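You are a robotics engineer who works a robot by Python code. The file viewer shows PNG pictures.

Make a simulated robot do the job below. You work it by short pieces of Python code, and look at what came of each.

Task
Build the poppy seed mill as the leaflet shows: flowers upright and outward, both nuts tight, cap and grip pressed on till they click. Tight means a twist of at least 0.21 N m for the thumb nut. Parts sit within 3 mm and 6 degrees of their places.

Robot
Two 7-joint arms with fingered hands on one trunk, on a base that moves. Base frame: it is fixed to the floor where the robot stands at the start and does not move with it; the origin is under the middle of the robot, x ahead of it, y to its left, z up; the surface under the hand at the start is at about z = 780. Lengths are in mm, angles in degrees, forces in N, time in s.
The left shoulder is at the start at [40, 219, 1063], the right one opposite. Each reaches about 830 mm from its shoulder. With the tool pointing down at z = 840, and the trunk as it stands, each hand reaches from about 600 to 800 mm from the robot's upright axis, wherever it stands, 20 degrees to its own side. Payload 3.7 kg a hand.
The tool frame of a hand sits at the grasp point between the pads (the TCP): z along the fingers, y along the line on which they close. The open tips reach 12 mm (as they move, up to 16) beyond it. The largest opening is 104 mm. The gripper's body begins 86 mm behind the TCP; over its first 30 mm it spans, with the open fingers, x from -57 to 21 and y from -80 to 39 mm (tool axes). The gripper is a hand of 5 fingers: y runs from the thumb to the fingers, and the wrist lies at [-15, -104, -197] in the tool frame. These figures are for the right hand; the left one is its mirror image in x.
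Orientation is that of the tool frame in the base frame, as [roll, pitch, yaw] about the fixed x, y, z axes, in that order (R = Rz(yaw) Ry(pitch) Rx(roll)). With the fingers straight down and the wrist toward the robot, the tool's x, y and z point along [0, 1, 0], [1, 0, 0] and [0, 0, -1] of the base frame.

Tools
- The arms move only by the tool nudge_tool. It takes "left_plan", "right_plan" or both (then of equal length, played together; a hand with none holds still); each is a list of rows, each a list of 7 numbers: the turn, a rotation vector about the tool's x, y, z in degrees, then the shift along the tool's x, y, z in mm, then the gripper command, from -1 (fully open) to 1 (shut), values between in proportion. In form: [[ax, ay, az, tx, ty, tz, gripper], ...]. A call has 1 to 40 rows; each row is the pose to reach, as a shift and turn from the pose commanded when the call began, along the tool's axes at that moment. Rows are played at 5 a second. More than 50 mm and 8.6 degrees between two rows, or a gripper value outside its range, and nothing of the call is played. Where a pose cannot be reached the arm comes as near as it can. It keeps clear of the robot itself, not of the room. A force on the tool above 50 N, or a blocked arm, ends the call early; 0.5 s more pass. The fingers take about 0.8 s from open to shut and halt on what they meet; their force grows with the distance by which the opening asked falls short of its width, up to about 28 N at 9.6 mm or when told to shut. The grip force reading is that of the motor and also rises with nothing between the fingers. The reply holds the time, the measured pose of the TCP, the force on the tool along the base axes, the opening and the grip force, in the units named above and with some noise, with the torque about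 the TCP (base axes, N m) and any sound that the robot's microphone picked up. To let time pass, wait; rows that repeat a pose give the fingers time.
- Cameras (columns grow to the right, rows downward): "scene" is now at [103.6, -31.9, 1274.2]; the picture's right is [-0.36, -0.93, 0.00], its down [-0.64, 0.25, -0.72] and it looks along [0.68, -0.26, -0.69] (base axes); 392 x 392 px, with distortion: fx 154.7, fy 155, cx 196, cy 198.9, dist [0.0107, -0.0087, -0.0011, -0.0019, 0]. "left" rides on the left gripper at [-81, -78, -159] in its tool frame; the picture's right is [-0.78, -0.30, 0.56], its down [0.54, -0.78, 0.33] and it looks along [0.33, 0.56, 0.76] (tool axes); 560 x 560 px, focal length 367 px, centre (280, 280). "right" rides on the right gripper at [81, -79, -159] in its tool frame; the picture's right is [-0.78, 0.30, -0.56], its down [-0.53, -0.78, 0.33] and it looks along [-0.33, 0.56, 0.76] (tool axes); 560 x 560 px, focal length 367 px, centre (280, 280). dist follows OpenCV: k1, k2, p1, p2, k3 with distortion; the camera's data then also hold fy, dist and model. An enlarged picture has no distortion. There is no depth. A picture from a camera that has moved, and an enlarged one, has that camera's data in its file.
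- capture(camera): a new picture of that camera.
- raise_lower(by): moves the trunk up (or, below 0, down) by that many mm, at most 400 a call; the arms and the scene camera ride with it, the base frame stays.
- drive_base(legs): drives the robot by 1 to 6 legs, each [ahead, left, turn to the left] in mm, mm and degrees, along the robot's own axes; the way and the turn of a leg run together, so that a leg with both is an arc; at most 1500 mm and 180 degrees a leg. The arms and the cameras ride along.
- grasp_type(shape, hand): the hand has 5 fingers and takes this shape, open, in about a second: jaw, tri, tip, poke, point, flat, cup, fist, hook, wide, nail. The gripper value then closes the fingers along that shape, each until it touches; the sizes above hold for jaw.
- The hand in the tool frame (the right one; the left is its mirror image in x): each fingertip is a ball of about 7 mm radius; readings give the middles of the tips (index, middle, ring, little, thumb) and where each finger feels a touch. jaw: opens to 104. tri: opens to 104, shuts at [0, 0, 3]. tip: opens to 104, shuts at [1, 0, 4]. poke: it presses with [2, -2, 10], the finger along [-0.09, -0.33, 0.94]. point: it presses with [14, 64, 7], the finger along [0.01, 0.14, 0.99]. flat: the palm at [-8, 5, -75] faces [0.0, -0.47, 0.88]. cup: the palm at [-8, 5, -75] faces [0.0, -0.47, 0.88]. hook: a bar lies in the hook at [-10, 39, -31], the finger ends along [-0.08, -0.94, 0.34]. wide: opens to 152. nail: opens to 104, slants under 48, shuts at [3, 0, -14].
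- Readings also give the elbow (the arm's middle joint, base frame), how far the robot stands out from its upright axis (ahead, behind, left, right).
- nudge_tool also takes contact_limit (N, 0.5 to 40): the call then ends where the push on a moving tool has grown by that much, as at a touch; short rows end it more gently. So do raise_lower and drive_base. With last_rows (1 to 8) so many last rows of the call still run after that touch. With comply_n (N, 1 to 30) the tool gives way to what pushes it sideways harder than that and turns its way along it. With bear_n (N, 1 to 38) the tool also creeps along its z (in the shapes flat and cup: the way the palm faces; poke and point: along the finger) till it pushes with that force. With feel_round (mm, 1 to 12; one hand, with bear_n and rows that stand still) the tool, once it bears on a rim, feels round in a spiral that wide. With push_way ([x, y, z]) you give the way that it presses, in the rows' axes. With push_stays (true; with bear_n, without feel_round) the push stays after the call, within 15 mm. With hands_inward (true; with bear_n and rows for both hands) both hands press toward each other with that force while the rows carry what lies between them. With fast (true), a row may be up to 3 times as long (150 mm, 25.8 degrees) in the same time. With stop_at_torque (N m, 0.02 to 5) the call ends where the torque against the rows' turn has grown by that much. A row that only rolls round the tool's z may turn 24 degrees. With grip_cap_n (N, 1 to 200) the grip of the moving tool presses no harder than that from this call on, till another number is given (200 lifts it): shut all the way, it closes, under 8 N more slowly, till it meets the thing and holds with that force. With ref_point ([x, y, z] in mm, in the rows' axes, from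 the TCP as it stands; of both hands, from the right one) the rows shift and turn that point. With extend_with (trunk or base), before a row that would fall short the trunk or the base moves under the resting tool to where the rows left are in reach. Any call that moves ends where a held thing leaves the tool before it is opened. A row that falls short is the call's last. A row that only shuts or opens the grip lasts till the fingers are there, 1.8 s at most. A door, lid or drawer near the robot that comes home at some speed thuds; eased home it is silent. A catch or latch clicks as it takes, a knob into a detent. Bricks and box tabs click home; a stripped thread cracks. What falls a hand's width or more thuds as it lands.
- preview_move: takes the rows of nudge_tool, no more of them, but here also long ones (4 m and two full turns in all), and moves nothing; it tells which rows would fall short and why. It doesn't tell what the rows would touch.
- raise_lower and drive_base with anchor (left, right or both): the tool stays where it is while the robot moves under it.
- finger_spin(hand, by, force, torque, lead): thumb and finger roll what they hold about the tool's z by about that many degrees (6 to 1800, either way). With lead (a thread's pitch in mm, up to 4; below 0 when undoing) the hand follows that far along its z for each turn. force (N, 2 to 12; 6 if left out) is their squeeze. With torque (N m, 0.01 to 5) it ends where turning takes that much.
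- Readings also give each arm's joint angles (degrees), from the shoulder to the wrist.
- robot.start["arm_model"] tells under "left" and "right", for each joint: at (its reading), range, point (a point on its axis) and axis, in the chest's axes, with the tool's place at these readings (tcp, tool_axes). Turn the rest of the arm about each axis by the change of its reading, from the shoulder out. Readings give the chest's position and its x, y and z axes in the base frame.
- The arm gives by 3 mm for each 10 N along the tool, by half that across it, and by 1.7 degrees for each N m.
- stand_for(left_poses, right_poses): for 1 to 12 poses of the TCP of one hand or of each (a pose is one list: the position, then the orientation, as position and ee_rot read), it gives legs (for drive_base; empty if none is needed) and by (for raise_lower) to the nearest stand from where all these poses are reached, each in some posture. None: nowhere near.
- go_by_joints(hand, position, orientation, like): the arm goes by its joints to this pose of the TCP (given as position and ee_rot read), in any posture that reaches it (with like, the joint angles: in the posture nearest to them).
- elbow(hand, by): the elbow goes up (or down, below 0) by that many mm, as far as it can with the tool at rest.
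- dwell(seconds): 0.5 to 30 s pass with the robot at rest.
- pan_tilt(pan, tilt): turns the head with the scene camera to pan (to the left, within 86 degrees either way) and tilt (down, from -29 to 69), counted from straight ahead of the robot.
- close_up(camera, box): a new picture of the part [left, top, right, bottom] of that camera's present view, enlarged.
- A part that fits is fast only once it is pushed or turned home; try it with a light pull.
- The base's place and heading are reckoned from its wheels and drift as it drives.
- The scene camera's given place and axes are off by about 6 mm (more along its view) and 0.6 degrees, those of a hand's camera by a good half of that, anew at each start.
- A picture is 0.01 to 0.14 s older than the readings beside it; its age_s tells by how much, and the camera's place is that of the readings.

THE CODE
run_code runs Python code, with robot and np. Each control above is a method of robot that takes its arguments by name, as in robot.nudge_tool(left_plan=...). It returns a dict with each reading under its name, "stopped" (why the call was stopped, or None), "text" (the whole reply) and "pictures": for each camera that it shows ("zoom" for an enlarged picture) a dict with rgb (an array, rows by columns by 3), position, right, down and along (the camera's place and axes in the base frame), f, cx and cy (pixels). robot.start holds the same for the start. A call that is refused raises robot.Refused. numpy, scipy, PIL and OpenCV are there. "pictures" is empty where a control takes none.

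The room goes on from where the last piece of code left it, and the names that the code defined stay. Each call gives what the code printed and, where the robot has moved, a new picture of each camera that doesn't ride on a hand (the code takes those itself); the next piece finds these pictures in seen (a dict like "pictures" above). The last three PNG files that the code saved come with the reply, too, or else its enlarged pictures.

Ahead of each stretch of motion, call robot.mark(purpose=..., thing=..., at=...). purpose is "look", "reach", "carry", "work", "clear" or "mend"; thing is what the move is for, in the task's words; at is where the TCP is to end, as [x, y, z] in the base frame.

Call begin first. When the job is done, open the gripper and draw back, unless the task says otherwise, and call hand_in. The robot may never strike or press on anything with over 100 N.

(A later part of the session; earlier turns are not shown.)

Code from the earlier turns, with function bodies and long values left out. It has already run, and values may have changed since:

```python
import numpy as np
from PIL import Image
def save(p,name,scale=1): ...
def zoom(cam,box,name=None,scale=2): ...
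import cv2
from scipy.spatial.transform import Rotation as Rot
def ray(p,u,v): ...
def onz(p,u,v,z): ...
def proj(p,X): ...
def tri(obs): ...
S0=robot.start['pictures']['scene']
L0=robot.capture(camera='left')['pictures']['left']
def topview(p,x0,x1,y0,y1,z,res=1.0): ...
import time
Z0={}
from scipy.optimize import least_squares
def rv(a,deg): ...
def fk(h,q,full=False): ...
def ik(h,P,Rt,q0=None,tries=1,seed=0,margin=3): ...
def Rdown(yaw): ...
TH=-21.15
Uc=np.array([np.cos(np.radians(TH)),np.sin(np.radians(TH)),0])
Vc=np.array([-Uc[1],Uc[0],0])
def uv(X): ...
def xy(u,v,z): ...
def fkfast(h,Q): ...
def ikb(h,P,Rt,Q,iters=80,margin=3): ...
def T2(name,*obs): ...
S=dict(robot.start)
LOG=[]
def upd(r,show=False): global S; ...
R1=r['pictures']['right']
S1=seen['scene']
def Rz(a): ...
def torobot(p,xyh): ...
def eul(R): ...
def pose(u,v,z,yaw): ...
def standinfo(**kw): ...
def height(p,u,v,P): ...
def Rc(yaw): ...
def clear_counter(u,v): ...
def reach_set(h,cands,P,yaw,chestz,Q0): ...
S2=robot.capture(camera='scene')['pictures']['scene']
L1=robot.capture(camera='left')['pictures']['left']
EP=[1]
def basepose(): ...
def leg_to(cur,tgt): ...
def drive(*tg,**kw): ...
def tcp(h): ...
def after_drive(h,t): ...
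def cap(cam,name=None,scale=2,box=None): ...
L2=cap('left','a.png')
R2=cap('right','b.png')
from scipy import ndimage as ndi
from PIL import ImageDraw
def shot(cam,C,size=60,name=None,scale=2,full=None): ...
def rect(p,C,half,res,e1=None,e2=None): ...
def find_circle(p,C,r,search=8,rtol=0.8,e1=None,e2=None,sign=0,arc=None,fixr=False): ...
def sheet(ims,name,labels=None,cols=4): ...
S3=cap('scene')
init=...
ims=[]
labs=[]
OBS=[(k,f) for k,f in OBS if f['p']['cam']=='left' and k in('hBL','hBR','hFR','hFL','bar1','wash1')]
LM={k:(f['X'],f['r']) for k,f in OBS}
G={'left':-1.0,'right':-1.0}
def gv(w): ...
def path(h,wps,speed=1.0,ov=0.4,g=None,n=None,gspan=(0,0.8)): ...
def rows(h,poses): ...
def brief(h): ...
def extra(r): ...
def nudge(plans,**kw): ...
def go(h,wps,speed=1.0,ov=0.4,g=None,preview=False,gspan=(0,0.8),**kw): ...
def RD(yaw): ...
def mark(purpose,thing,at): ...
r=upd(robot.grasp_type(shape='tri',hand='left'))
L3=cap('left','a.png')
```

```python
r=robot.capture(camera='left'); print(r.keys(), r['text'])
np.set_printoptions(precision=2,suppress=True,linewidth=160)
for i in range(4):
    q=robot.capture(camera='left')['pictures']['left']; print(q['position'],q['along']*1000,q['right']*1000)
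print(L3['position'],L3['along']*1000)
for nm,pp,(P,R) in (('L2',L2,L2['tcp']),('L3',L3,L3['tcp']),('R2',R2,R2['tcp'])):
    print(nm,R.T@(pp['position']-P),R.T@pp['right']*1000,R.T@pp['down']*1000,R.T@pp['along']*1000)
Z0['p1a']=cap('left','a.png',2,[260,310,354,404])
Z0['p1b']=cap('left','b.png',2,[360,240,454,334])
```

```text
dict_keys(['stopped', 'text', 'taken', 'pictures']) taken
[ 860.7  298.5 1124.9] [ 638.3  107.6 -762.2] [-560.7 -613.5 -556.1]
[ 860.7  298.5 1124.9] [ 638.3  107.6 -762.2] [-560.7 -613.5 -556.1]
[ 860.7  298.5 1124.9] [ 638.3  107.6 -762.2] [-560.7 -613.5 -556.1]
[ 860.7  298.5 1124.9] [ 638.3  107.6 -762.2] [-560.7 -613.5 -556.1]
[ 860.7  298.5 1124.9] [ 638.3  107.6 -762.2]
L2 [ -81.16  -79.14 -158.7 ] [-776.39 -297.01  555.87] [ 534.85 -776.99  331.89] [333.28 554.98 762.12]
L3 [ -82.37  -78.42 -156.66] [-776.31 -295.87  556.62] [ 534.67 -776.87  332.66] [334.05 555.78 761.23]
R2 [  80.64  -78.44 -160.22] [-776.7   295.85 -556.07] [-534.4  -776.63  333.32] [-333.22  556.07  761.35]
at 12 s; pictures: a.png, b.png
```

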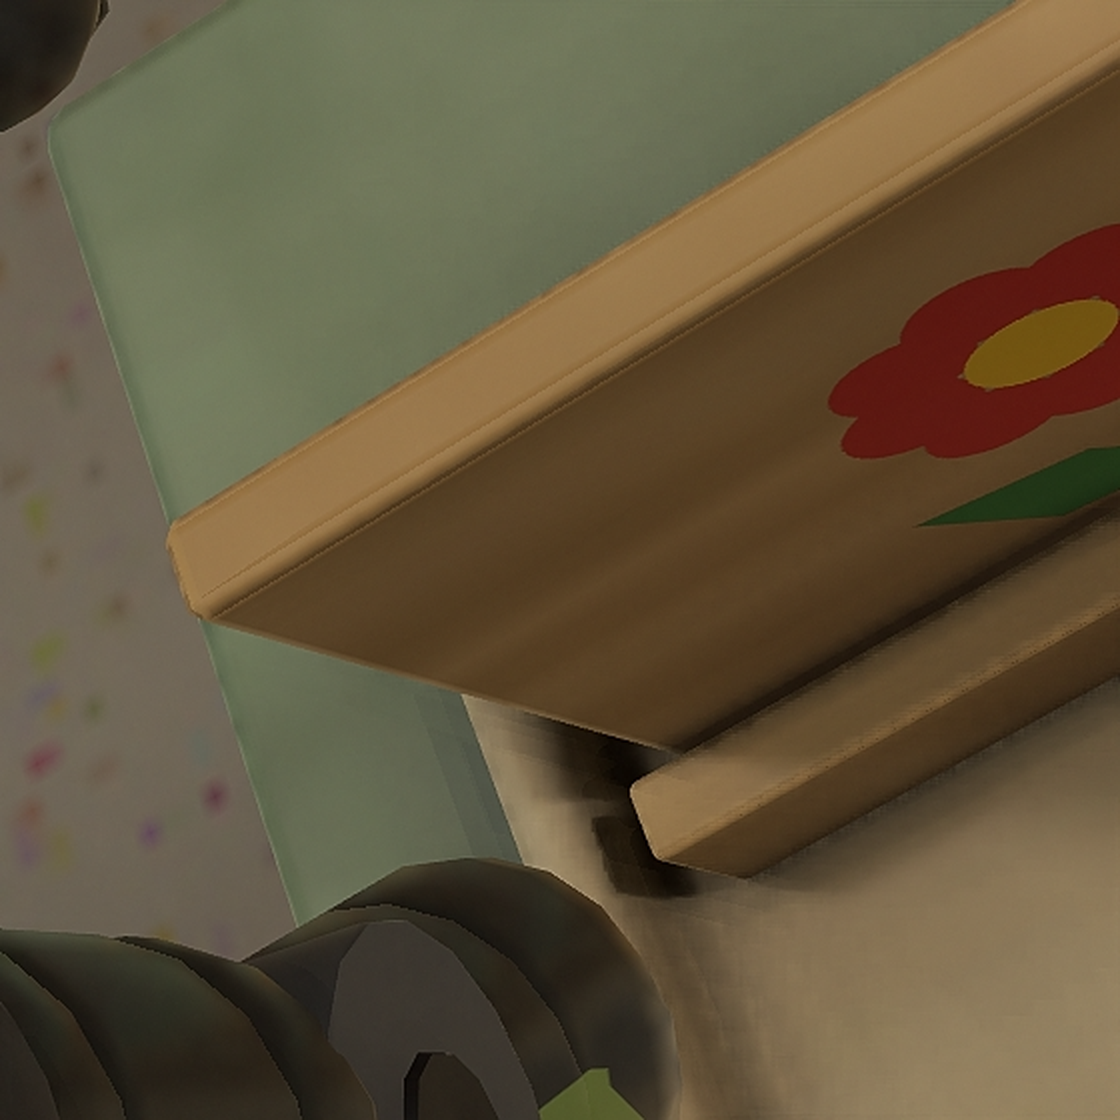

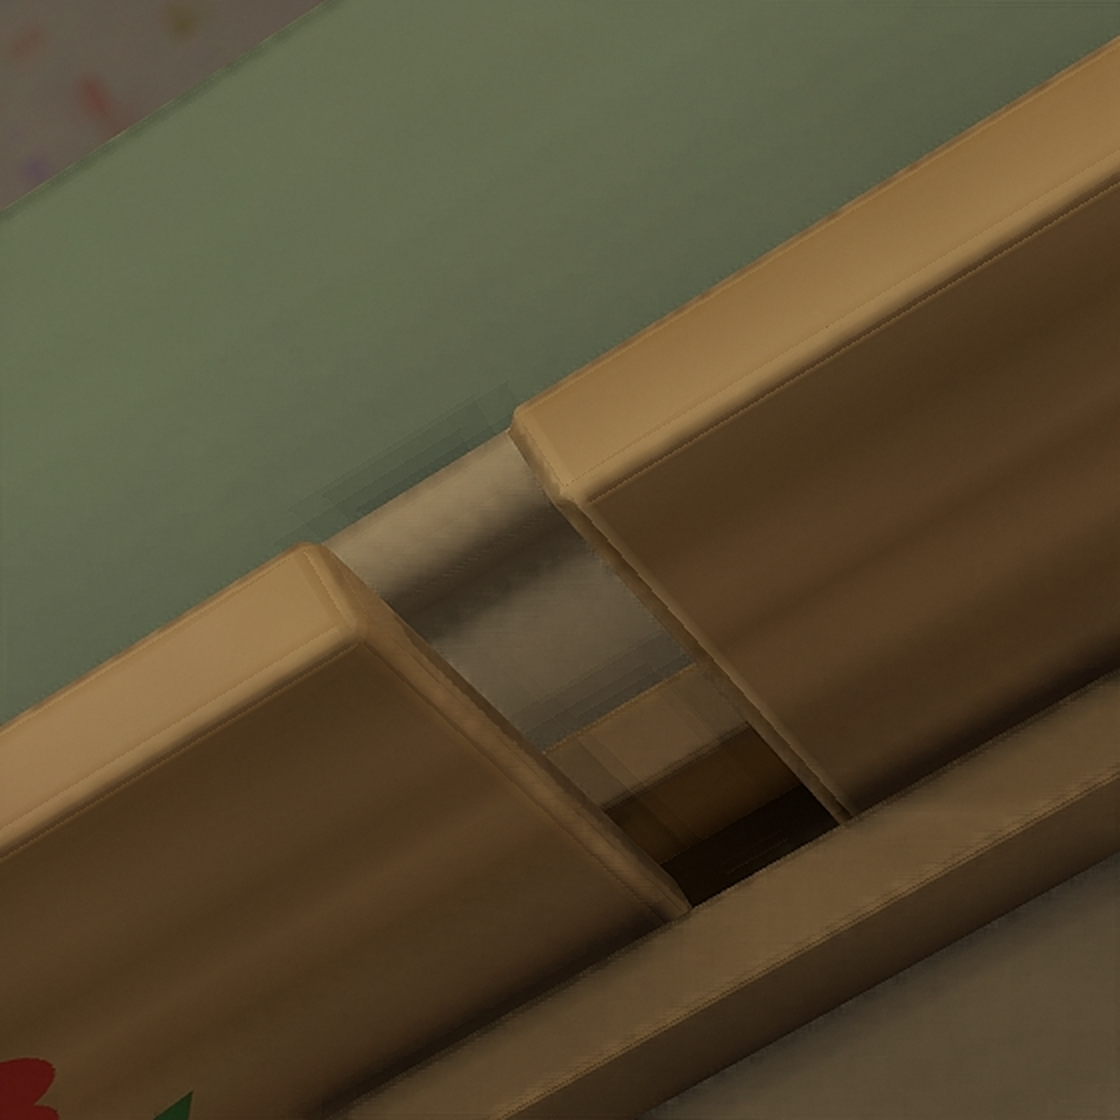

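```python
def camR(p):
    M=np.stack([p['right'],p['down'],p['along']],1); U_,_,Vt=np.linalg.svd(M); return U_@Vt
def ortho(M): U_,_,Vt=np.linalg.svd(M); return U_@Vt
MR={'left':ortho(np.array([[-776.4,-296.2,556.2],[534.6,-776.8,332.7],[333.5,555.7,761.5]]).T/1000),
    'right':ortho(np.array([[-776.4,296.2,-556.2],[-534.6,-776.8,332.7],[-333.5,555.7,761.5]]).T/1000)}
MT={'left':np.array([-81.,-78.5,-159.3]),'right':np.array([81.,-78.5,-159.3])}
CAL={c:np.zeros(6) for c in ('left','right','scene')}   # rotvec (rad) and shift, camera axes
def tcp_of(p):
    h=p['cam']; R=p['R0']@MR[h].T; return p['P0']-R@MT[h],R
def fix(p,cal=None):
    if 'R0' not in p: p['R0']=camR(p); p['P0']=np.array(p['position'],float)
    c=CAL[p['cam']] if cal is None else cal
    R=p['R0']@Rot.from_rotvec(c[:3]).as_matrix(); p['position']=p['P0']+p['R0']@c[3:]
    p['right'],p['down'],p['along']=R.T; return p
def cap(cam,name=None,scale=2,box=None):
    p=robot.capture(camera=cam)['pictures'][cam] if box is None else robot.close_up(camera=cam,box=[int(round(b)) for b in box])['pictures']['zoom']
    p=dict(p); p['cam']=cam; p['ep']=EP[0]; p['st']=len(LOG); p['base']=basepose(); fix(p)
    if name: save(p,name,scale)
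    return p
_TC={}
def tcp(h):
    if _TC.get(h,(None,))[0]!=len(LOG): _TC[h]=(len(LOG),tcp_of(cap(h)))
    P,R=_TC[h][1]; return P.copy(),R.copy()
for pp,c,e,s in ((L0,'left',0,-3),(L1,'left',1,-2),(S0,'scene',0,-3),(S1,'scene',1,-4),(S2,'scene',1,-2),(R1,'right',1,-2),(L2,'left',2,-1),(R2,'right',2,-1),(S3,'scene',2,-1),(L3,'left',2,len(LOG))):
    pp['cam']=c; pp['ep']=e; pp['st']=s; fix(pp)
for k,f in OBS: f['p']['st']=-1; fix(f['p'])
for k in ('p1a','p1b'): Z0[k]['st']=len(LOG); fix(Z0[k])
for k in ('l1','l2','l3'): Z0[k].update(cam='left',ep=0,st=-3); fix(Z0[k])
for k in ('s1','s2'): Z0[k].update(cam='scene',ep=0,st=-3); fix(Z0[k])
Z0['f1'].update(cam='scene',ep=1,st=-4); fix(Z0['f1'])
sift=cv2.SIFT_create(contrastThreshold=0.02)
def feats(p):
    if 'kp' not in p:
        g=cv2.cvtColor(np.asarray(p['rgb']).astype(np.uint8),cv2.COLOR_RGB2GRAY); g=cv2.resize(g,None,fx=2,fy=2,interpolation=cv2.INTER_CUBIC)
        kp,de=cv2.SIFT_create(contrastThreshold=0.02,enable_precise_upscale=True).detectAndCompute(g,None); p['kp']=(np.array([k.pt for k in kp])+0.5)/2; p['de']=de
    return p['kp'],p['de']
def norm_pts(p,q):
    q=np.atleast_2d(q).astype(float); fx=p['f']; fy=p.get('fy',fx)
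    if p.get('dist') is not None and np.any(p.get('dist')):
        n=cv2.undistortPoints(q[:,None,:],np.array([[fx,0,p['cx']],[0,fy,p['cy']],[0,0,1.]]),np.array(p['dist'],float))[:,0]
    else: n=np.stack([(q[:,0]-p['cx'])/fx,(q[:,1]-p['cy'])/fy],1)
    return np.c_[n,np.ones(len(n))]
def epi(Pa,Ra,Pb,Rb,na,nb):
    a=na@Ra.T; b=nb@Rb.T; t=Pb-Pa; t=t/np.linalg.norm(t)
    ta=np.cross(t,a); tb=np.cross(t,b); la=(tb@Ra)[:,:2]; lb=(ta@Rb)[:,:2]
    return (ta*b).sum(1)/np.sqrt((la**2).sum(1)+(lb**2).sum(1))
def match(a,b,tol=0.03):
    ka,da=feats(a); kb,db=feats(b); m=cv2.BFMatcher().knnMatch(da,db,k=2)
    m=[x for x,y in m if x.distance<0.8*y.distance]
    qa=ka[[x.queryIdx for x in m]]; qb=kb[[x.trainIdx for x in m]]
    keep=(np.linalg.norm(qa-qb,axis=1)>6) if a['cam']==b['cam'] else np.ones(len(qa),bool)
    na,nb=norm_pts(a,qa[keep]),norm_pts(b,qb[keep]); e=epi(a['position'],camR(a),b['position'],camR(b),na,nb)
    k=np.abs(e)<tol; na,nb=na[k],nb[k]
    if len(na)<12: return None
    E,mask=cv2.findEssentialMat(na[:,:2],nb[:,:2],np.eye(3),cv2.RANSAC,0.999,0.8/min(a['f'],b['f']))
    k=mask.ravel()>0; return dict(a=a,b=b,na=na[k],nb=nb[k])
PAIRS=[]
for a,b in ((L2,L3),(L0,L1),(L0,L2),(L1,L2),(L0,L3),(L2,S3),(L3,S3),(R2,S3),(R1,R2),(L1,S2),(L0,S0)):
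    m=match(a,b); print(a['cam'],a['st'],b['cam'],b['st'],None if m is None else (len(m['na']),np.round(np.median(np.abs(epi(a['position'],camR(a),b['position'],camR(b),m['na'],m['nb'])))*367,2)))
    if m is not None and len(m['na'])>=15: PAIRS.append(m)
ims=[];labs=[]
for k,(C,r_) in LM.items():
    pz=shot('left',C,50,full=L3)
    if pz is None: continue
    f=find_circle(pz,C,r_,search=7,rtol=0.4); print(k,uv(f['X']),round(f['r'],2),round(f['score'],2)); ims.append(f['im']); labs.append(k)
    if f['score']>0.6: OBS.append((k,f))
for pz,tag in ((Z0['l1'],'l1'),(Z0['l2'],'l2'),(Z0['l3'],'l3')):
    for k,(C,r_) in LM.items():
        c=proj(pz,C)[0]
        if 15<c[0]<555 and 15<c[1]<545:
            f=find_circle(pz,C,r_,search=10,rtol=0.4); print(tag,k,uv(f['X']),round(f['r'],2),round(f['score'],2)); ims.append(f['im']); labs.append(tag+k)
            if f['score']>0.6: OBS.append((k,f))
sheet(ims,'a.png',labs,5)
```

```text
left -1 left 6 (68, np.float64(0.75))
left -3 left -2 (61, np.float64(3.17))
left -3 left -1 (44, np.float64(4.52))
left -2 left -1 (376, np.float64(0.87))
left -3 left 6 (119, np.float64(1.43))
left -1 scene -1 (21, np.float64(1.83))
left 6 scene -1 (10, np.float64(3.2))
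right -1 scene -1 (8, np.float64(4.56))
right -2 right -1 (188, np.float64(0.42))
left -2 scene -2 (21, np.float64(0.68))
left -3 scene -3 (15, np.float64(6.27))
hBL [701.78 594.57 790.  ] 4.66 0.85
l1 hBL [705.77 604.34 790.  ] 5.1 0.2
l1 wash1 [736.84 531.73 786.  ] 11.09 0.25
l2 hFL [568.16 605.96 790.  ] 5.55 0.17
l3 bar1 [681.09 295.2  792.  ] 5.03 0.32
at 12 s; pictures: a.png
```

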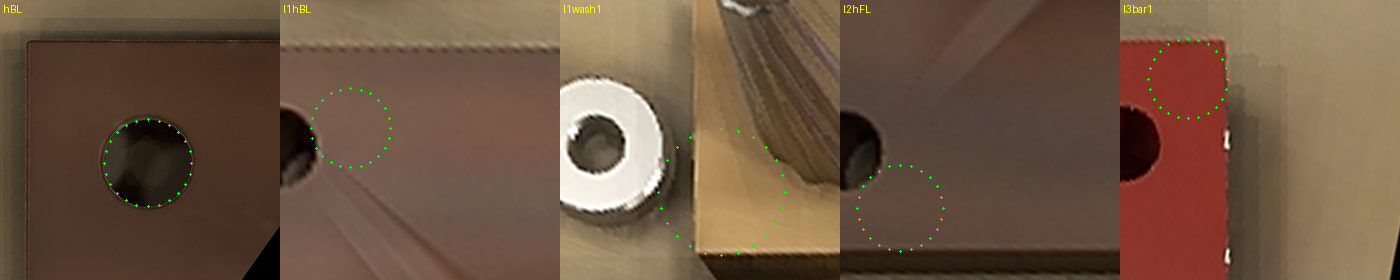

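```python
OB=[(k,f['p'],f['px'],0.6) for k,f in OBS]
for pz,tag,off in ((Z0['l1'],'l1',(0,18)),(Z0['l2'],'l2',(0,18)),(Z0['l3'],'l3',(0,18)),(Z0['s1'],'s1',(15,12)),(Z0['s2'],'s2',(15,12))):
    for k,(C,r_) in LM.items():
        C=C+off[0]*Uc+off[1]*Vc; c=proj(pz,C)[0]; W=pz['rgb'].shape[0]
        if 8<c[0]<W-8 and 8<c[1]<W-8:
            f=find_circle(pz,C,r_-0.3,search=11,rtol=0.5); print(tag,k,uv(f['X']),round(f['r'],2),round(f['score'],2))
            if f['score']>0.55: OB.append((k,pz,f['px'],0.7))
# panel corners (front top, virtual sharp corners), picked by eye
OB+=[('P1L',Z0['p1a'],np.array([194,608])/2,2.5),('P1R',Z0['p1b'],np.array([359,627])/2,2.5),('P2L',Z0['p1b'],np.array([566,499])/2,2.5),
     ('P1L',Z0['l1'],np.array([96,530])/2,1.5),('P1R',Z0['l1'],np.array([400,386])/2,1.5),('P2L',Z0['l1'],np.array([443,365])/2,1.5),
     ('P1L',Z0['s1'],np.array([77,278])/3,1.5),('P1R',Z0['s1'],np.array([464,274])/3,1.5),('P2L',Z0['s1'],np.array([513,273])/3,1.5)]
X0={k:v[0] for k,v in LM.items()}; X0.update(P1L=xy(827,740,858),P1R=xy(827,628,858),P2L=xy(827,614,858))
EO={}; PRI=[]
def bundle(ref=2,pairs=None,obs=None,verbose=True,cams=('left','right','scene')):
    pairs=PAIRS if pairs is None else pairs; obs=OB if obs is None else obs
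    pics=[p for _,p,_,_ in obs]+[m[k] for m in pairs for k in 'ab']
    eps=sorted({p['ep'] for p in pics}-{ref}); sts=sorted({(p['cam'],p['st']) for p in pics}); lms=sorted({k for k,_,_,_ in obs})
    x0=np.r_[np.concatenate([CAL[c] for c in cams]),np.concatenate([EO.get(e,np.zeros(3)) for e in eps]+[np.zeros(0)]),np.zeros(6*len(sts)),np.concatenate([X0[k] for k in lms])]
    ie=6*len(cams); is_=ie+3*len(eps); il=is_+6*len(sts)
    rep={}
    for p in pics: rep.setdefault((p['cam'],p['st']),p)
    nob=[norm_pts(p,q)[0] for _,p,q,_ in obs]
    def poses(x):
        out={}
        for j,key in enumerate(sts):
            p=rep[key]; c=(x[6*cams.index(key[0]):][:6] if key[0] in cams else CAL[key[0]])+x[is_+6*j:][:6]
            R=p['R0']@Rot.from_rotvec(c[:3]).as_matrix(); P=p['P0']+p['R0']@c[3:]
            if p['ep']!=ref:
                e=x[ie+3*eps.index(p['ep']):][:3]; Re=Rot.from_rotvec([0,0,e[2]]).as_matrix(); R=Re@R; P=Re@P+[e[0],e[1],0]
            out[key]=(P,R)
        return out
    def f(x,split=False):
        ps=poses(x); r1=[];r2=[];r3=[]
        for (k,p,q,s),nn in zip(obs,nob):
            P,R=ps[(p['cam'],p['st'])]; c=R.T@(x[il+3*lms.index(k):][:3]-P); r1.append((c[:2]/c[2]-nn[:2])*p['f']/s)
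        for m in pairs:
            a,b=m['a'],m['b']; e=epi(*ps[(a['cam'],a['st'])],*ps[(b['cam'],b['st'])],m['na'],m['nb'])*min(a['f'],b['f'])/0.3
            r2.append(np.sign(e)*np.sqrt(np.log1p(e**2)))
        for i,c in enumerate(cams):
            s=np.array([.0105]*3+[6,6,9]) if c=='scene' else np.array([.006]*3+[3.5,3.5,5]); r3.append(x[6*i:6*i+6]/s)
        for i,e in enumerate(eps): r3.append(x[ie+3*i:][:3]/np.array([40,40,0.03]))
        for j in range(len(sts)): r3.append(x[is_+6*j:][:6]/np.array([3e-4]*3+[.12]*3))
        L={k:x[il+3*i:][:3] for i,k in enumerate(lms)}
        for g in PRI: r3.append(np.atleast_1d(g(L,{c:x[6*i:6*i+6] for i,c in enumerate(cams)})))
        if split: return r1,r2
        return np.concatenate(r1+r2+r3)
    sc=np.r_[np.tile([.003]*3+[1]*3,len(cams)),np.tile([1,1,.002],len(eps)),np.tile([.001]*3+[.3]*3,len(sts)),np.ones(3*len(lms))]
    s=least_squares(f,x0,x_scale=sc,max_nfev=40); x=s.x; sd=np.sqrt(np.diag(np.linalg.pinv((s.jac*sc).T@(s.jac*sc))))*sc
    for i,c in enumerate(cams):
        CAL[c]=x[6*i:6*i+6].copy(); print(c,'rot',np.degrees(CAL[c][:3]),'+-',np.degrees(sd[6*i:6*i+3]),'t',CAL[c][3:],'+-',sd[6*i+3:6*i+6])
    for i,e in enumerate(eps): EO[e]=x[ie+3*i:][:3].copy(); verbose and print('ep',e,EO[e][:2],round(np.degrees(EO[e][2]),2))
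    for i,k in enumerate(lms): X0[k]=x[il+3*i:][:3].copy(); verbose and print(k,uv(X0[k]),sd[il+3*i:][:3])
    r1,r2=f(x,True)
    print('obs res',[(o[0],o[1]['cam'][0],o[1]['st'],round(float(np.linalg.norm(r)),1)) for o,r in zip(obs,r1) if np.linalg.norm(r)>2],'rms',np.sqrt(np.mean(np.square(r1))))
    print('pair res',[round(float(np.median(np.abs(r))),2) for r in r2]); print('max pose slack',np.abs(x[is_:il].reshape(-1,6)/np.array([3e-4]*3+[.12]*3)).max())
    for p in pics: fix(p)
PRI.append(lambda L,C:[(L['hBL'][2]-L[k][2])/0.1 for k in ('hBR','hFL','hFR')] if 'hBL' in L else [0])
t0=time.time(); bundle(); print(time.time()-t0)
```

```text
l1 hBL [703.22 613.74 790.  ] 4.98 0.92
l1 hBR [703.   485.86 790.  ] 4.95 0.77
l1 wash1 [745.18 553.87 786.  ] 11.59 0.74
l2 hFR [575.38 485.68 790.  ] 5.04 0.73
l2 hFL [575.58 613.41 790.  ] 5.05 0.89
l3 bar1 [672.88 303.58 792.  ] 4.72 0.94
s1 hBL [711.19 600.8  790.  ] 4.38 0.85
s1 hBR [713.35 475.91 790.  ] 4.35 0.78
s1 hFR [585.9  474.95 790.  ] 4.59 0.87
s1 hFL [584.2  599.73 790.  ] 4.56 0.87
s1 wash1 [753.84 541.67 786.  ] 12.06 0.37
s2 hBR [712.85 475.58 790.  ] 4.37 0.62
s2 bar1 [686.04 295.43 792.  ] 4.32 0.84
left rot [-0.03 -0.48  1.06] +- [0.07 0.06 0.09] t [ 11.36 -10.91  -6.14] +- [2.07 1.73 2.93]
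right rot [-0.39  0.29  1.15] +- [0.16 0.1  0.2 ] t [5.2  1.2  6.59] +- [3.34 3.49 4.81]
scene rot [-0.05 -0.21  1.23] +- [0.08 0.1  0.08] t [  6.2    7.61 -10.42] +- [1.26 2.74 2.46]
ep 0 [-12.5   -8.58] -0.26
ep 1 [-25.81 -72.88] 0.5
P1L [814.17 712.79 879.98] [1.73 1.39 3.84]
P1R [813.99 606.29 876.1 ] [1.6  1.33 3.75]
P2L [813.88 591.97 876.06] [1.59 1.34 3.74]
bar1 [667.85 276.82 796.98] [1.63 1.57 3.72]
hBL [702.66 583.49 798.18] [1.27 1.18 3.62]
hBR [699.96 456.72 798.15] [1.42 1.32 3.62]
hFL [575.99 585.16 798.21] [1.1  1.08 3.62]
hFR [573.62 458.61 798.15] [1.22 1.2  3.62]
wash1 [745.37 524.59 789.88] [1.51 1.3  3.73]
obs res [('bar1', 's', -1, 3.3), ('wash1', 's', -1, 3.3), ('wash1', 'l', -3, 3.1), ('hFL', 'l', -3, 3.1), ('bar1', 's', -3, 3.6), ('P1R', 'l', -3, 2.3), ('P2L', 'l', -3, 2.3)] rms 1.1858270775381587
pair res [2.1, 2.08, 1.2, 0.69, 0.61, 0.83, 0.59, 0.67, 1.58]
max pose slack 5.601583999997632
13.16289496421814
at 12 s; pictures: none, as the robot has not moved
```

```python
for c in CAL: CAL[c]=np.zeros(6)
EO.clear()
for p in [o[1] for o in OB]+[m[k] for m in PAIRS for k in 'ab']: fix(p)
def showm(m,name):
    a,b=m['a'],m['b']; W=a['rgb'].shape[0]; im=Image.new('RGB',(W+b['rgb'].shape[0],max(W,b['rgb'].shape[0]))); im.paste(Image.fromarray(a['rgb']),(0,0)); im.paste(Image.fromarray(b['rgb']),(W,0)); im=im.resize((int(im.width*1.4),int(im.height*1.4))); d=ImageDraw.Draw(im)
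    for i,(x,y) in enumerate(zip(m['na'],m['nb'])):
        col=tuple(int(c) for c in np.random.randint(60,255,3)); pa=(x[:2]*a['f']+[a['cx'],a['cy']])*1.4; pb=(y[:2]*b['f']+[b['cx']+W,b['cy']])*1.4
        for q in (pa,pb): d.ellipse([q[0]-4,q[1]-4,q[0]+4,q[1]+4],outline=col,width=2); d.text((q[0]+4,q[1]),str(i),fill=(255,255,255))
    im.save(name)
showm(PAIRS[0],'a.png'); showm(PAIRS[1],'b.png')
for m in PAIRS:
    a,b=m['a'],m['b']; Pa,Ra,Pb,Rb=a['position'],camR(a),b['position'],camR(b)
    def f(x): return epi(Pa,Ra,Pb+x[3:],Rot.from_rotvec(x[:3]).as_matrix()@Rb,m['na'],m['nb'])*367
    s=least_squares(lambda x:np.r_[f(x),x[3:]/100],np.zeros(6),loss='cauchy',f_scale=0.3,x_scale=[.002]*3+[1]*3)
    print(a['cam'],a['st'],b['cam'],b['st'],len(m['na']),'rot',np.degrees(s.x[:3]),'t',s.x[3:],'base',np.linalg.norm(Pa-Pb).round(),np.median(np.abs(f(s.x))).round(2))
```

```text
left -1 left 6 68 rot [ 0.65 -2.31  1.27] t [ -8.28 -17.21 -63.84] base 288.0 0.29
left -3 left -2 61 rot [-1.84 -0.89 -2.05] t [-74.86   3.95  -4.07] base 176.0 0.22
left -3 left -1 44 rot [ 0.68 -0.19  0.11] t [-5.09  7.05  3.82] base 205.0 0.23
left -2 left -1 376 rot [-0.54 -0.52 -1.06] t [-13.25   5.42  -8.83] base 330.0 0.14
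left -3 left 6 119 rot [-2.55  0.16 -4.22] t [ -2.49 115.73   9.19] base 471.0 0.26
left -1 scene -1 21 rot [-3.66  2.54  0.24] t [ 22.2   37.93 -55.51] base 360.0 0.06
right -2 right -1 188 rot [-0.18  0.17 -0.36] t [ 3.45 -0.53 -1.66] base 375.0 0.18
left -2 scene -2 21 rot [0.22 0.67 0.06] t [-0.08 -1.68  5.71] base 361.0 0.38
left -3 scene -3 15 rot [ 0.43  4.83 -2.53] t [-3.39 21.33 42.22] base 378.0 0.1
at 12 s; pictures: a.png, b.png
```

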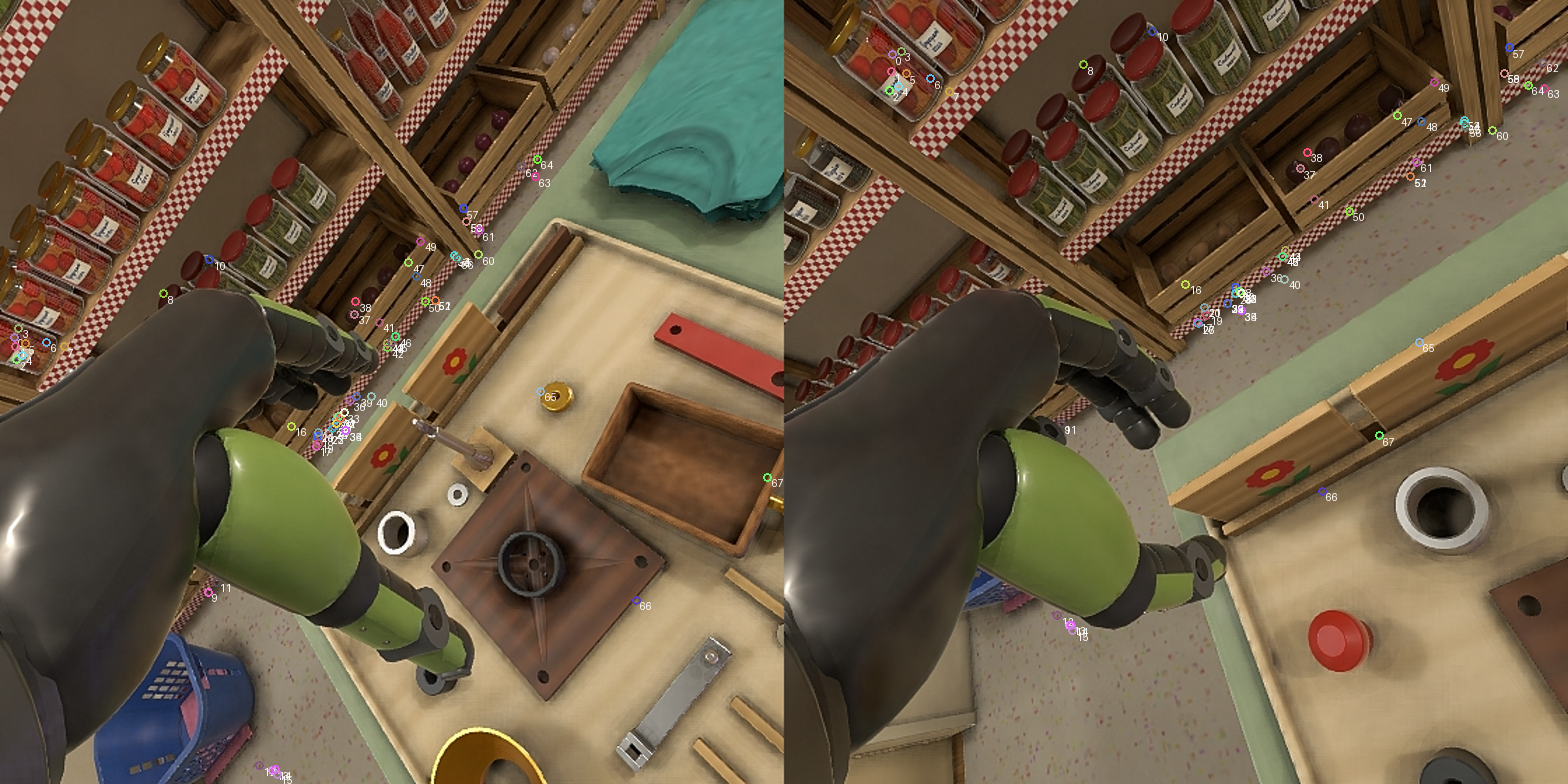

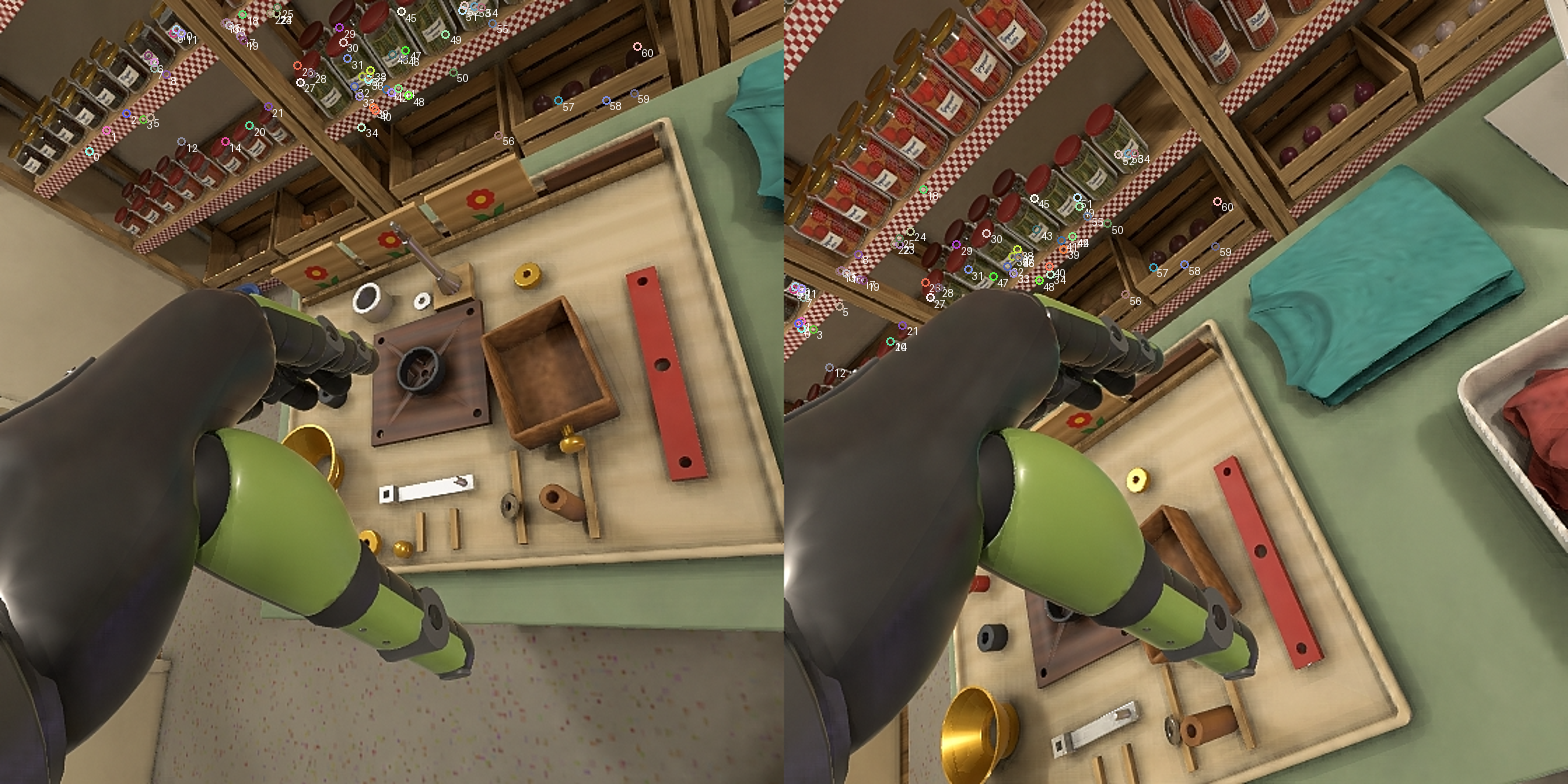

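```python
def gray(p): 
    g=cv2.cvtColor(np.asarray(p['rgb']).astype(np.uint8),cv2.COLOR_RGB2GRAY).astype(np.float32); g=np.log(g+8)
    g=g-ndi.gaussian_filter(g,10); g=g/(np.sqrt(ndi.gaussian_filter(g*g,10))+0.03); return np.clip(128+45*g,0,255).astype(np.uint8)
def handmask(p):
    W=p['rgb'].shape[0]; m=np.zeros((W,W),np.uint8)
    if p['cam']!='scene':
        poly=np.array([[0,285],[140,195],[200,200],[300,250],[310,330],[350,470],[335,500],[200,460],[130,470],[50,560],[0,560]])
        if p['cam']=='right': poly[:,0]=560-poly[:,0]
        cv2.fillPoly(m,[poly.astype(np.int32)],1)
    return m
def gmatch(a,b,planes=None,maxd=14,nmax=40):
    W=a['rgb'].shape[0]; ga,gb=gray(a),gray(b); J,I=np.meshgrid(np.arange(W)+.5,np.arange(W)+.5)
    d=norm_pts(a,np.c_[J.ravel(),I.ravel()])@camR(a).T; NA=[];NB=[]
    for nrm,c in planes or ((np.array([0,0,1.]),0),(np.array([0,0,1.]),788),(Uc,SHELF)):
        t=(c-a['position']@nrm)/(d@nrm); X=a['position']+d*t[:,None]; zc=(X-b['position'])@b['along']
        ok=(t>50)&(t<3000)&(zc>50); X[~ok]=b['position']+b['along']*500
        q=proj(b,X); q[~ok]=-100; q=(q-.5).reshape(W,W,2).astype(np.float32)
        wb=cv2.remap(gb,q[...,0],q[...,1],cv2.INTER_CUBIC); vm=cv2.remap(1-handmask(b),q[...,0],q[...,1],cv2.INTER_NEAREST)*(1-handmask(a))
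        vm=cv2.erode(vm,np.ones((19,19),np.uint8)); vm[:10]=0;vm[-10:]=0;vm[:,:10]=0;vm[:,-10:]=0
        pts=cv2.goodFeaturesToTrack(ga,600,0.03,9,mask=vm,blockSize=9)
        if pts is None: continue
        cand=[]
        for x,y in pts[:,0].astype(int):
            h=8; r_=maxd
            if min(x,y)<h+r_ or max(x,y)>=W-h-r_: continue
            cc=cv2.matchTemplate(wb[y-h-r_:y+h+r_+1,x-h-r_:x+h+r_+1],ga[y-h:y+h+1,x-h:x+h+1],cv2.TM_CCOEFF_NORMED)
            k=np.unravel_index(cc.argmax(),cc.shape); mx=cc[k]
            if mx<0.88 or min(k)==0 or max(k)==2*r_: continue
            c2=cc.copy(); c2[max(0,k[0]-2):k[0]+3,max(0,k[1]-2):k[1]+3]=0
            if c2.max()>mx-0.17: continue
            cand.append((mx,x,y,x+k[1]-r_,y+k[0]-r_))
        cand=np.array(sorted(cand,reverse=True)[:nmax],np.float32)
        if len(cand)==0: continue
        p1,st,_=cv2.calcOpticalFlowPyrLK(ga,wb,cand[:,None,1:3].copy(),cand[:,None,3:5].copy(),winSize=(15,15),maxLevel=0,flags=cv2.OPTFLOW_USE_INITIAL_FLOW)
        p1=p1[:,0]; k=(st.ravel()>0)&(np.linalg.norm(p1-cand[:,3:5],axis=1)<1)
        if k.sum()==0: continue
        qb=np.stack([ndi.map_coordinates(q[...,i],[p1[k,1],p1[k,0]],order=1) for i in (0,1)],1)+.5
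        NA.append(norm_pts(a,cand[k,1:3]+.5)); NB.append(norm_pts(b,qb))
    if not NA: return None
    m=dict(a=a,b=b,na=np.concatenate(NA),nb=np.concatenate(NB))
    e=epi(a['position'],camR(a),b['position'],camR(b),m['na'],m['nb'])*367
    print(a['cam'],a['st'],b['cam'],b['st'],[len(x) for x in NA],'epi',np.percentile(e,[10,50,90])); return m
print(uv(tri([(L2,668/2,378/2),(L3,985/2,207/2)])[0]))
SHELF=uv(tri([(L2,668/2,378/2),(L3,985/2,207/2)])[0])[0]
PAIRS=[m for m in (gmatch(a,b) for a,b in ((L2,L3),(L0,L1),(L0,L2),(L1,L2),(L0,L3),(S3,L2),(S3,L3),(S3,R2),(R1,R2),(S2,L1),(S0,L0),(S1,R1))) if m is not None and len(m['na'])>=8]
showm(PAIRS[0],'a.png')
t0=time.time(); bundle(); print(time.time()-t0)
```

```text
[1623.92  123.58   -3.04]
left -3 left -2 [1, 1, 1] epi [-0.43 -0.28  0.15]
left -3 left -1 [5, 1] epi [-5.93 -5.53 -3.37]
left -2 left -1 [1] epi [0.5 0.5 0.5]
left -3 left 6 [1] epi [-0.32 -0.32 -0.32]
right -2 right -1 [1, 3] epi [-0.98 -0.38 -0.34]
Traceback (most recent call last):
  File "code25", line 47, in <module>
    showm(PAIRS[0],'a.png')
          ~~~~~^^^
IndexError: list index out of range
at 12 s; pictures: none, as the robot has not moved
```

```python
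PAIRS=[]
X0={k:v[0] for k,v in LM.items()}; X0.update(P1L=xy(827,740,858),P1R=xy(827,628,858),P2L=xy(827,614,858))
ims=[]
C=xy(760,605,810); X0['burr']=C
for pz,off,s in ((L2,(0,0),0.3),(shot('left',C,60,full=L3),(0,0),0.8),(Z0['l1'],(0,18),0.7),(Z0['s1'],(12,8),0.7),(S3,(20,-5),0.25),(shot('scene',C+20*Uc,60),(20,-5),0.6)):
    f=find_circle(pz,C+off[0]*Uc+off[1]*Vc,19,search=7,rtol=1.2); print(uv(f['X']),round(f['r'],2),round(f['score'],2)); ims.append(f['im']); f['s']=s; OBS.append(('burr',f))
sheet(ims,'a.png',cols=6)
OB+=[('burr',f['p'],f['px'],f['s']) for k,f in OBS if k=='burr' and f['p'] is not S3]
bundle()
```

```text
[762.8  605.99 810.  ] 16.67 0.6
[761.75 602.64 810.  ] 19.2 0.32
[762.78 625.62 810.  ] 17.36 0.52
[774.31 613.47 810.  ] 19.86 0.59
[784.14 601.53 810.  ] 12.67 0.48
[786.8  602.06 810.  ] 17.47 0.51
left rot [0.05 0.33 0.24] +- [0.09 0.09 0.16] t [ 1.   -1.03 -3.26] +- [2.43 2.46 3.09]
right rot [-0.  0. -0.] +- [0.34 0.34 0.34] t [-0.  0.  0.] +- [3.5 3.5 5. ]
scene rot [-0.15 -0.1   0.74] +- [0.16 0.14 0.12] t [ -2.82   9.53 -10.38] +- [1.71 3.09 2.54]
ep 0 [-7.12 -8.06] -0.27
P1L [813.06 725.99 871.11] [2.44 2.17 4.26]
P1R [812.95 616.95 869.95] [2.1  2.18 4.07]
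P2L [812.82 602.33 870.36] [2.07 2.19 4.04]
bar1 [667.08 284.03 796.91] [1.82 2.32 3.93]
burr [758.09 599.15 816.85] [1.73 2.   3.92]
hBL [699.23 591.23 794.76] [1.52 1.87 3.84]
hBR [698.37 464.54 794.76] [1.63 2.05 3.84]
hFL [573.15 592.16 794.75] [1.3  1.65 3.84]
hFR [571.88 465.72 794.76] [1.38 1.84 3.84]
wash1 [742.18 532.12 787.39] [1.78 2.04 4.02]
obs res [('wash1', 's', -1, 2.6), ('wash1', 'l', -3, 2.6), ('burr', 'l', -1, 5.1), ('burr', 'l', 6, 2.8), ('burr', 'l', -3, 4.8), ('burr', 's', 6, 2.2)] rms 1.1235391205736676
pair res []
max pose slack 1.0201207350573849
at 12 s; pictures: a.png
```

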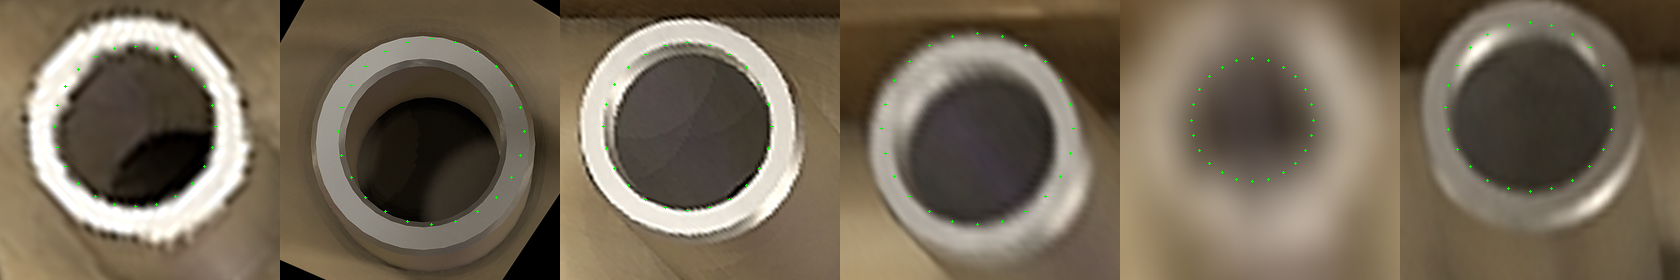

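```python
OB=[o for o in OB if o[0]!='burr']; ims=[]
def tomap(p,X,inv=False):
    e=EO.get(p['ep'],np.zeros(3)); R=Rot.from_rotvec([0,0,e[2]]).as_matrix(); t=np.array([e[0],e[1],0])
    return R.T@(X-t) if inv else R@X+t
pzs=[f['p'] for k,f in OBS if k=='burr' and f['p'] is not S3]
for pz,s in zip(pzs,(0.3,0.8,0.7,0.7,0.6)):
    f=find_circle(pz,tomap(pz,X0['burr'],True),21.5,search=3,rtol=0.8,sign=-1); print(uv(f['X']),round(f['r'],2),round(f['score'],2)); ims.append(f['im']); OB.append(('burr',pz,f['px'],s))
sheet(ims,'c.png',cols=6)
bundle()
def overlay(p,name=None,pts=(),lines=(),balls=(),scale=2):
    im=Image.fromarray(np.asarray(p['rgb']).astype(np.uint8)); im=im.resize((int(im.width*scale),int(im.height*scale)),Image.LANCZOS); d=ImageDraw.Draw(im)
    for X in pts:
        q=proj(p,X)[0]*scale; d.line([q[0]-5,q[1],q[0]+5,q[1]],fill=(0,255,255)); d.line([q[0],q[1]-5,q[0],q[1]+5],fill=(0,255,255))
    for L in lines:
        col=(0,255,0)
        if isinstance(L,tuple): L,col=L
        q=proj(p,np.array(L))*scale; d.line([tuple(a) for a in q],fill=col)
    for X,r in balls:
        v=X-p['position']; v/=np.linalg.norm(v); a=np.cross(v,[0,0,1.]); a/=np.linalg.norm(a); b=np.cross(v,a); an=np.linspace(0,2*np.pi,40)[:,None]
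        q=proj(p,X+r*(np.cos(an)*a+np.sin(an)*b))*scale; d.line([tuple(a) for a in q],fill=(255,0,255))
    if name: im.save(name)
    return im
def tips(h):
    P,R=tcp(h); return [P+R@np.array(t) for t in S[h+'_fingertips']]
pz=cap('left',box=[210,260,370,420]); overlay(pz,'a.png',balls=[(t,7) for t in tips('left')],pts=tips('left'))
pz=shot('scene',tcp('left')[0],60); overlay(pz,'b.png',balls=[(t,7) for t in tips('left')],pts=tips('left'),scale=3)
```

```text
[756.01 599.97 816.85] 22.21 0.54
[755.99 600.68 816.85] 21.74 0.77
[757.43 613.82 816.85] 21.91 0.68
[758.02 614.17 816.85] 22.08 0.55
[757.77 600.46 816.85] 22.07 0.4
left rot [-0.09  0.33  0.19] +- [0.09 0.09 0.16] t [ 0.19 -1.59 -2.34] +- [2.43 2.46 3.09]
right rot [-0.  0. -0.] +- [0.34 0.34 0.34] t [ 0.  0. -0.] +- [3.5 3.5 5. ]
scene rot [-0.24 -0.18  0.69] +- [0.16 0.14 0.12] t [-3.17  8.68 -9.78] +- [1.71 3.09 2.54]
ep 0 [-6.28 -9.58] -0.22
P1L [813.94 727.61 869.85] [2.44 2.17 4.26]
P1R [813.76 618.03 869.23] [2.1  2.18 4.07]
P2L [813.63 603.38 869.69] [2.07 2.19 4.04]
bar1 [668.02 284.96 796.4 ] [1.82 2.32 3.93]
burr [756.75 601.54 816.16] [1.72 2.   3.92]
hBL [699.82 592.06 794.08] [1.53 1.87 3.84]
hBR [699.   465.56 794.08] [1.62 2.05 3.84]
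hFL [573.5  593.05 794.07] [1.3  1.65 3.84]
hFR [572.49 466.47 794.08] [1.38 1.83 3.84]
wash1 [742.73 533.31 786.58] [1.78 2.03 4.02]
obs res [('wash1', 's', -1, 2.7), ('wash1', 'l', -3, 2.6)] rms 0.5267042787632121
pair res []
max pose slack 0.4545795889370298
at 12 s; pictures: c.png, a.png, b.png
```

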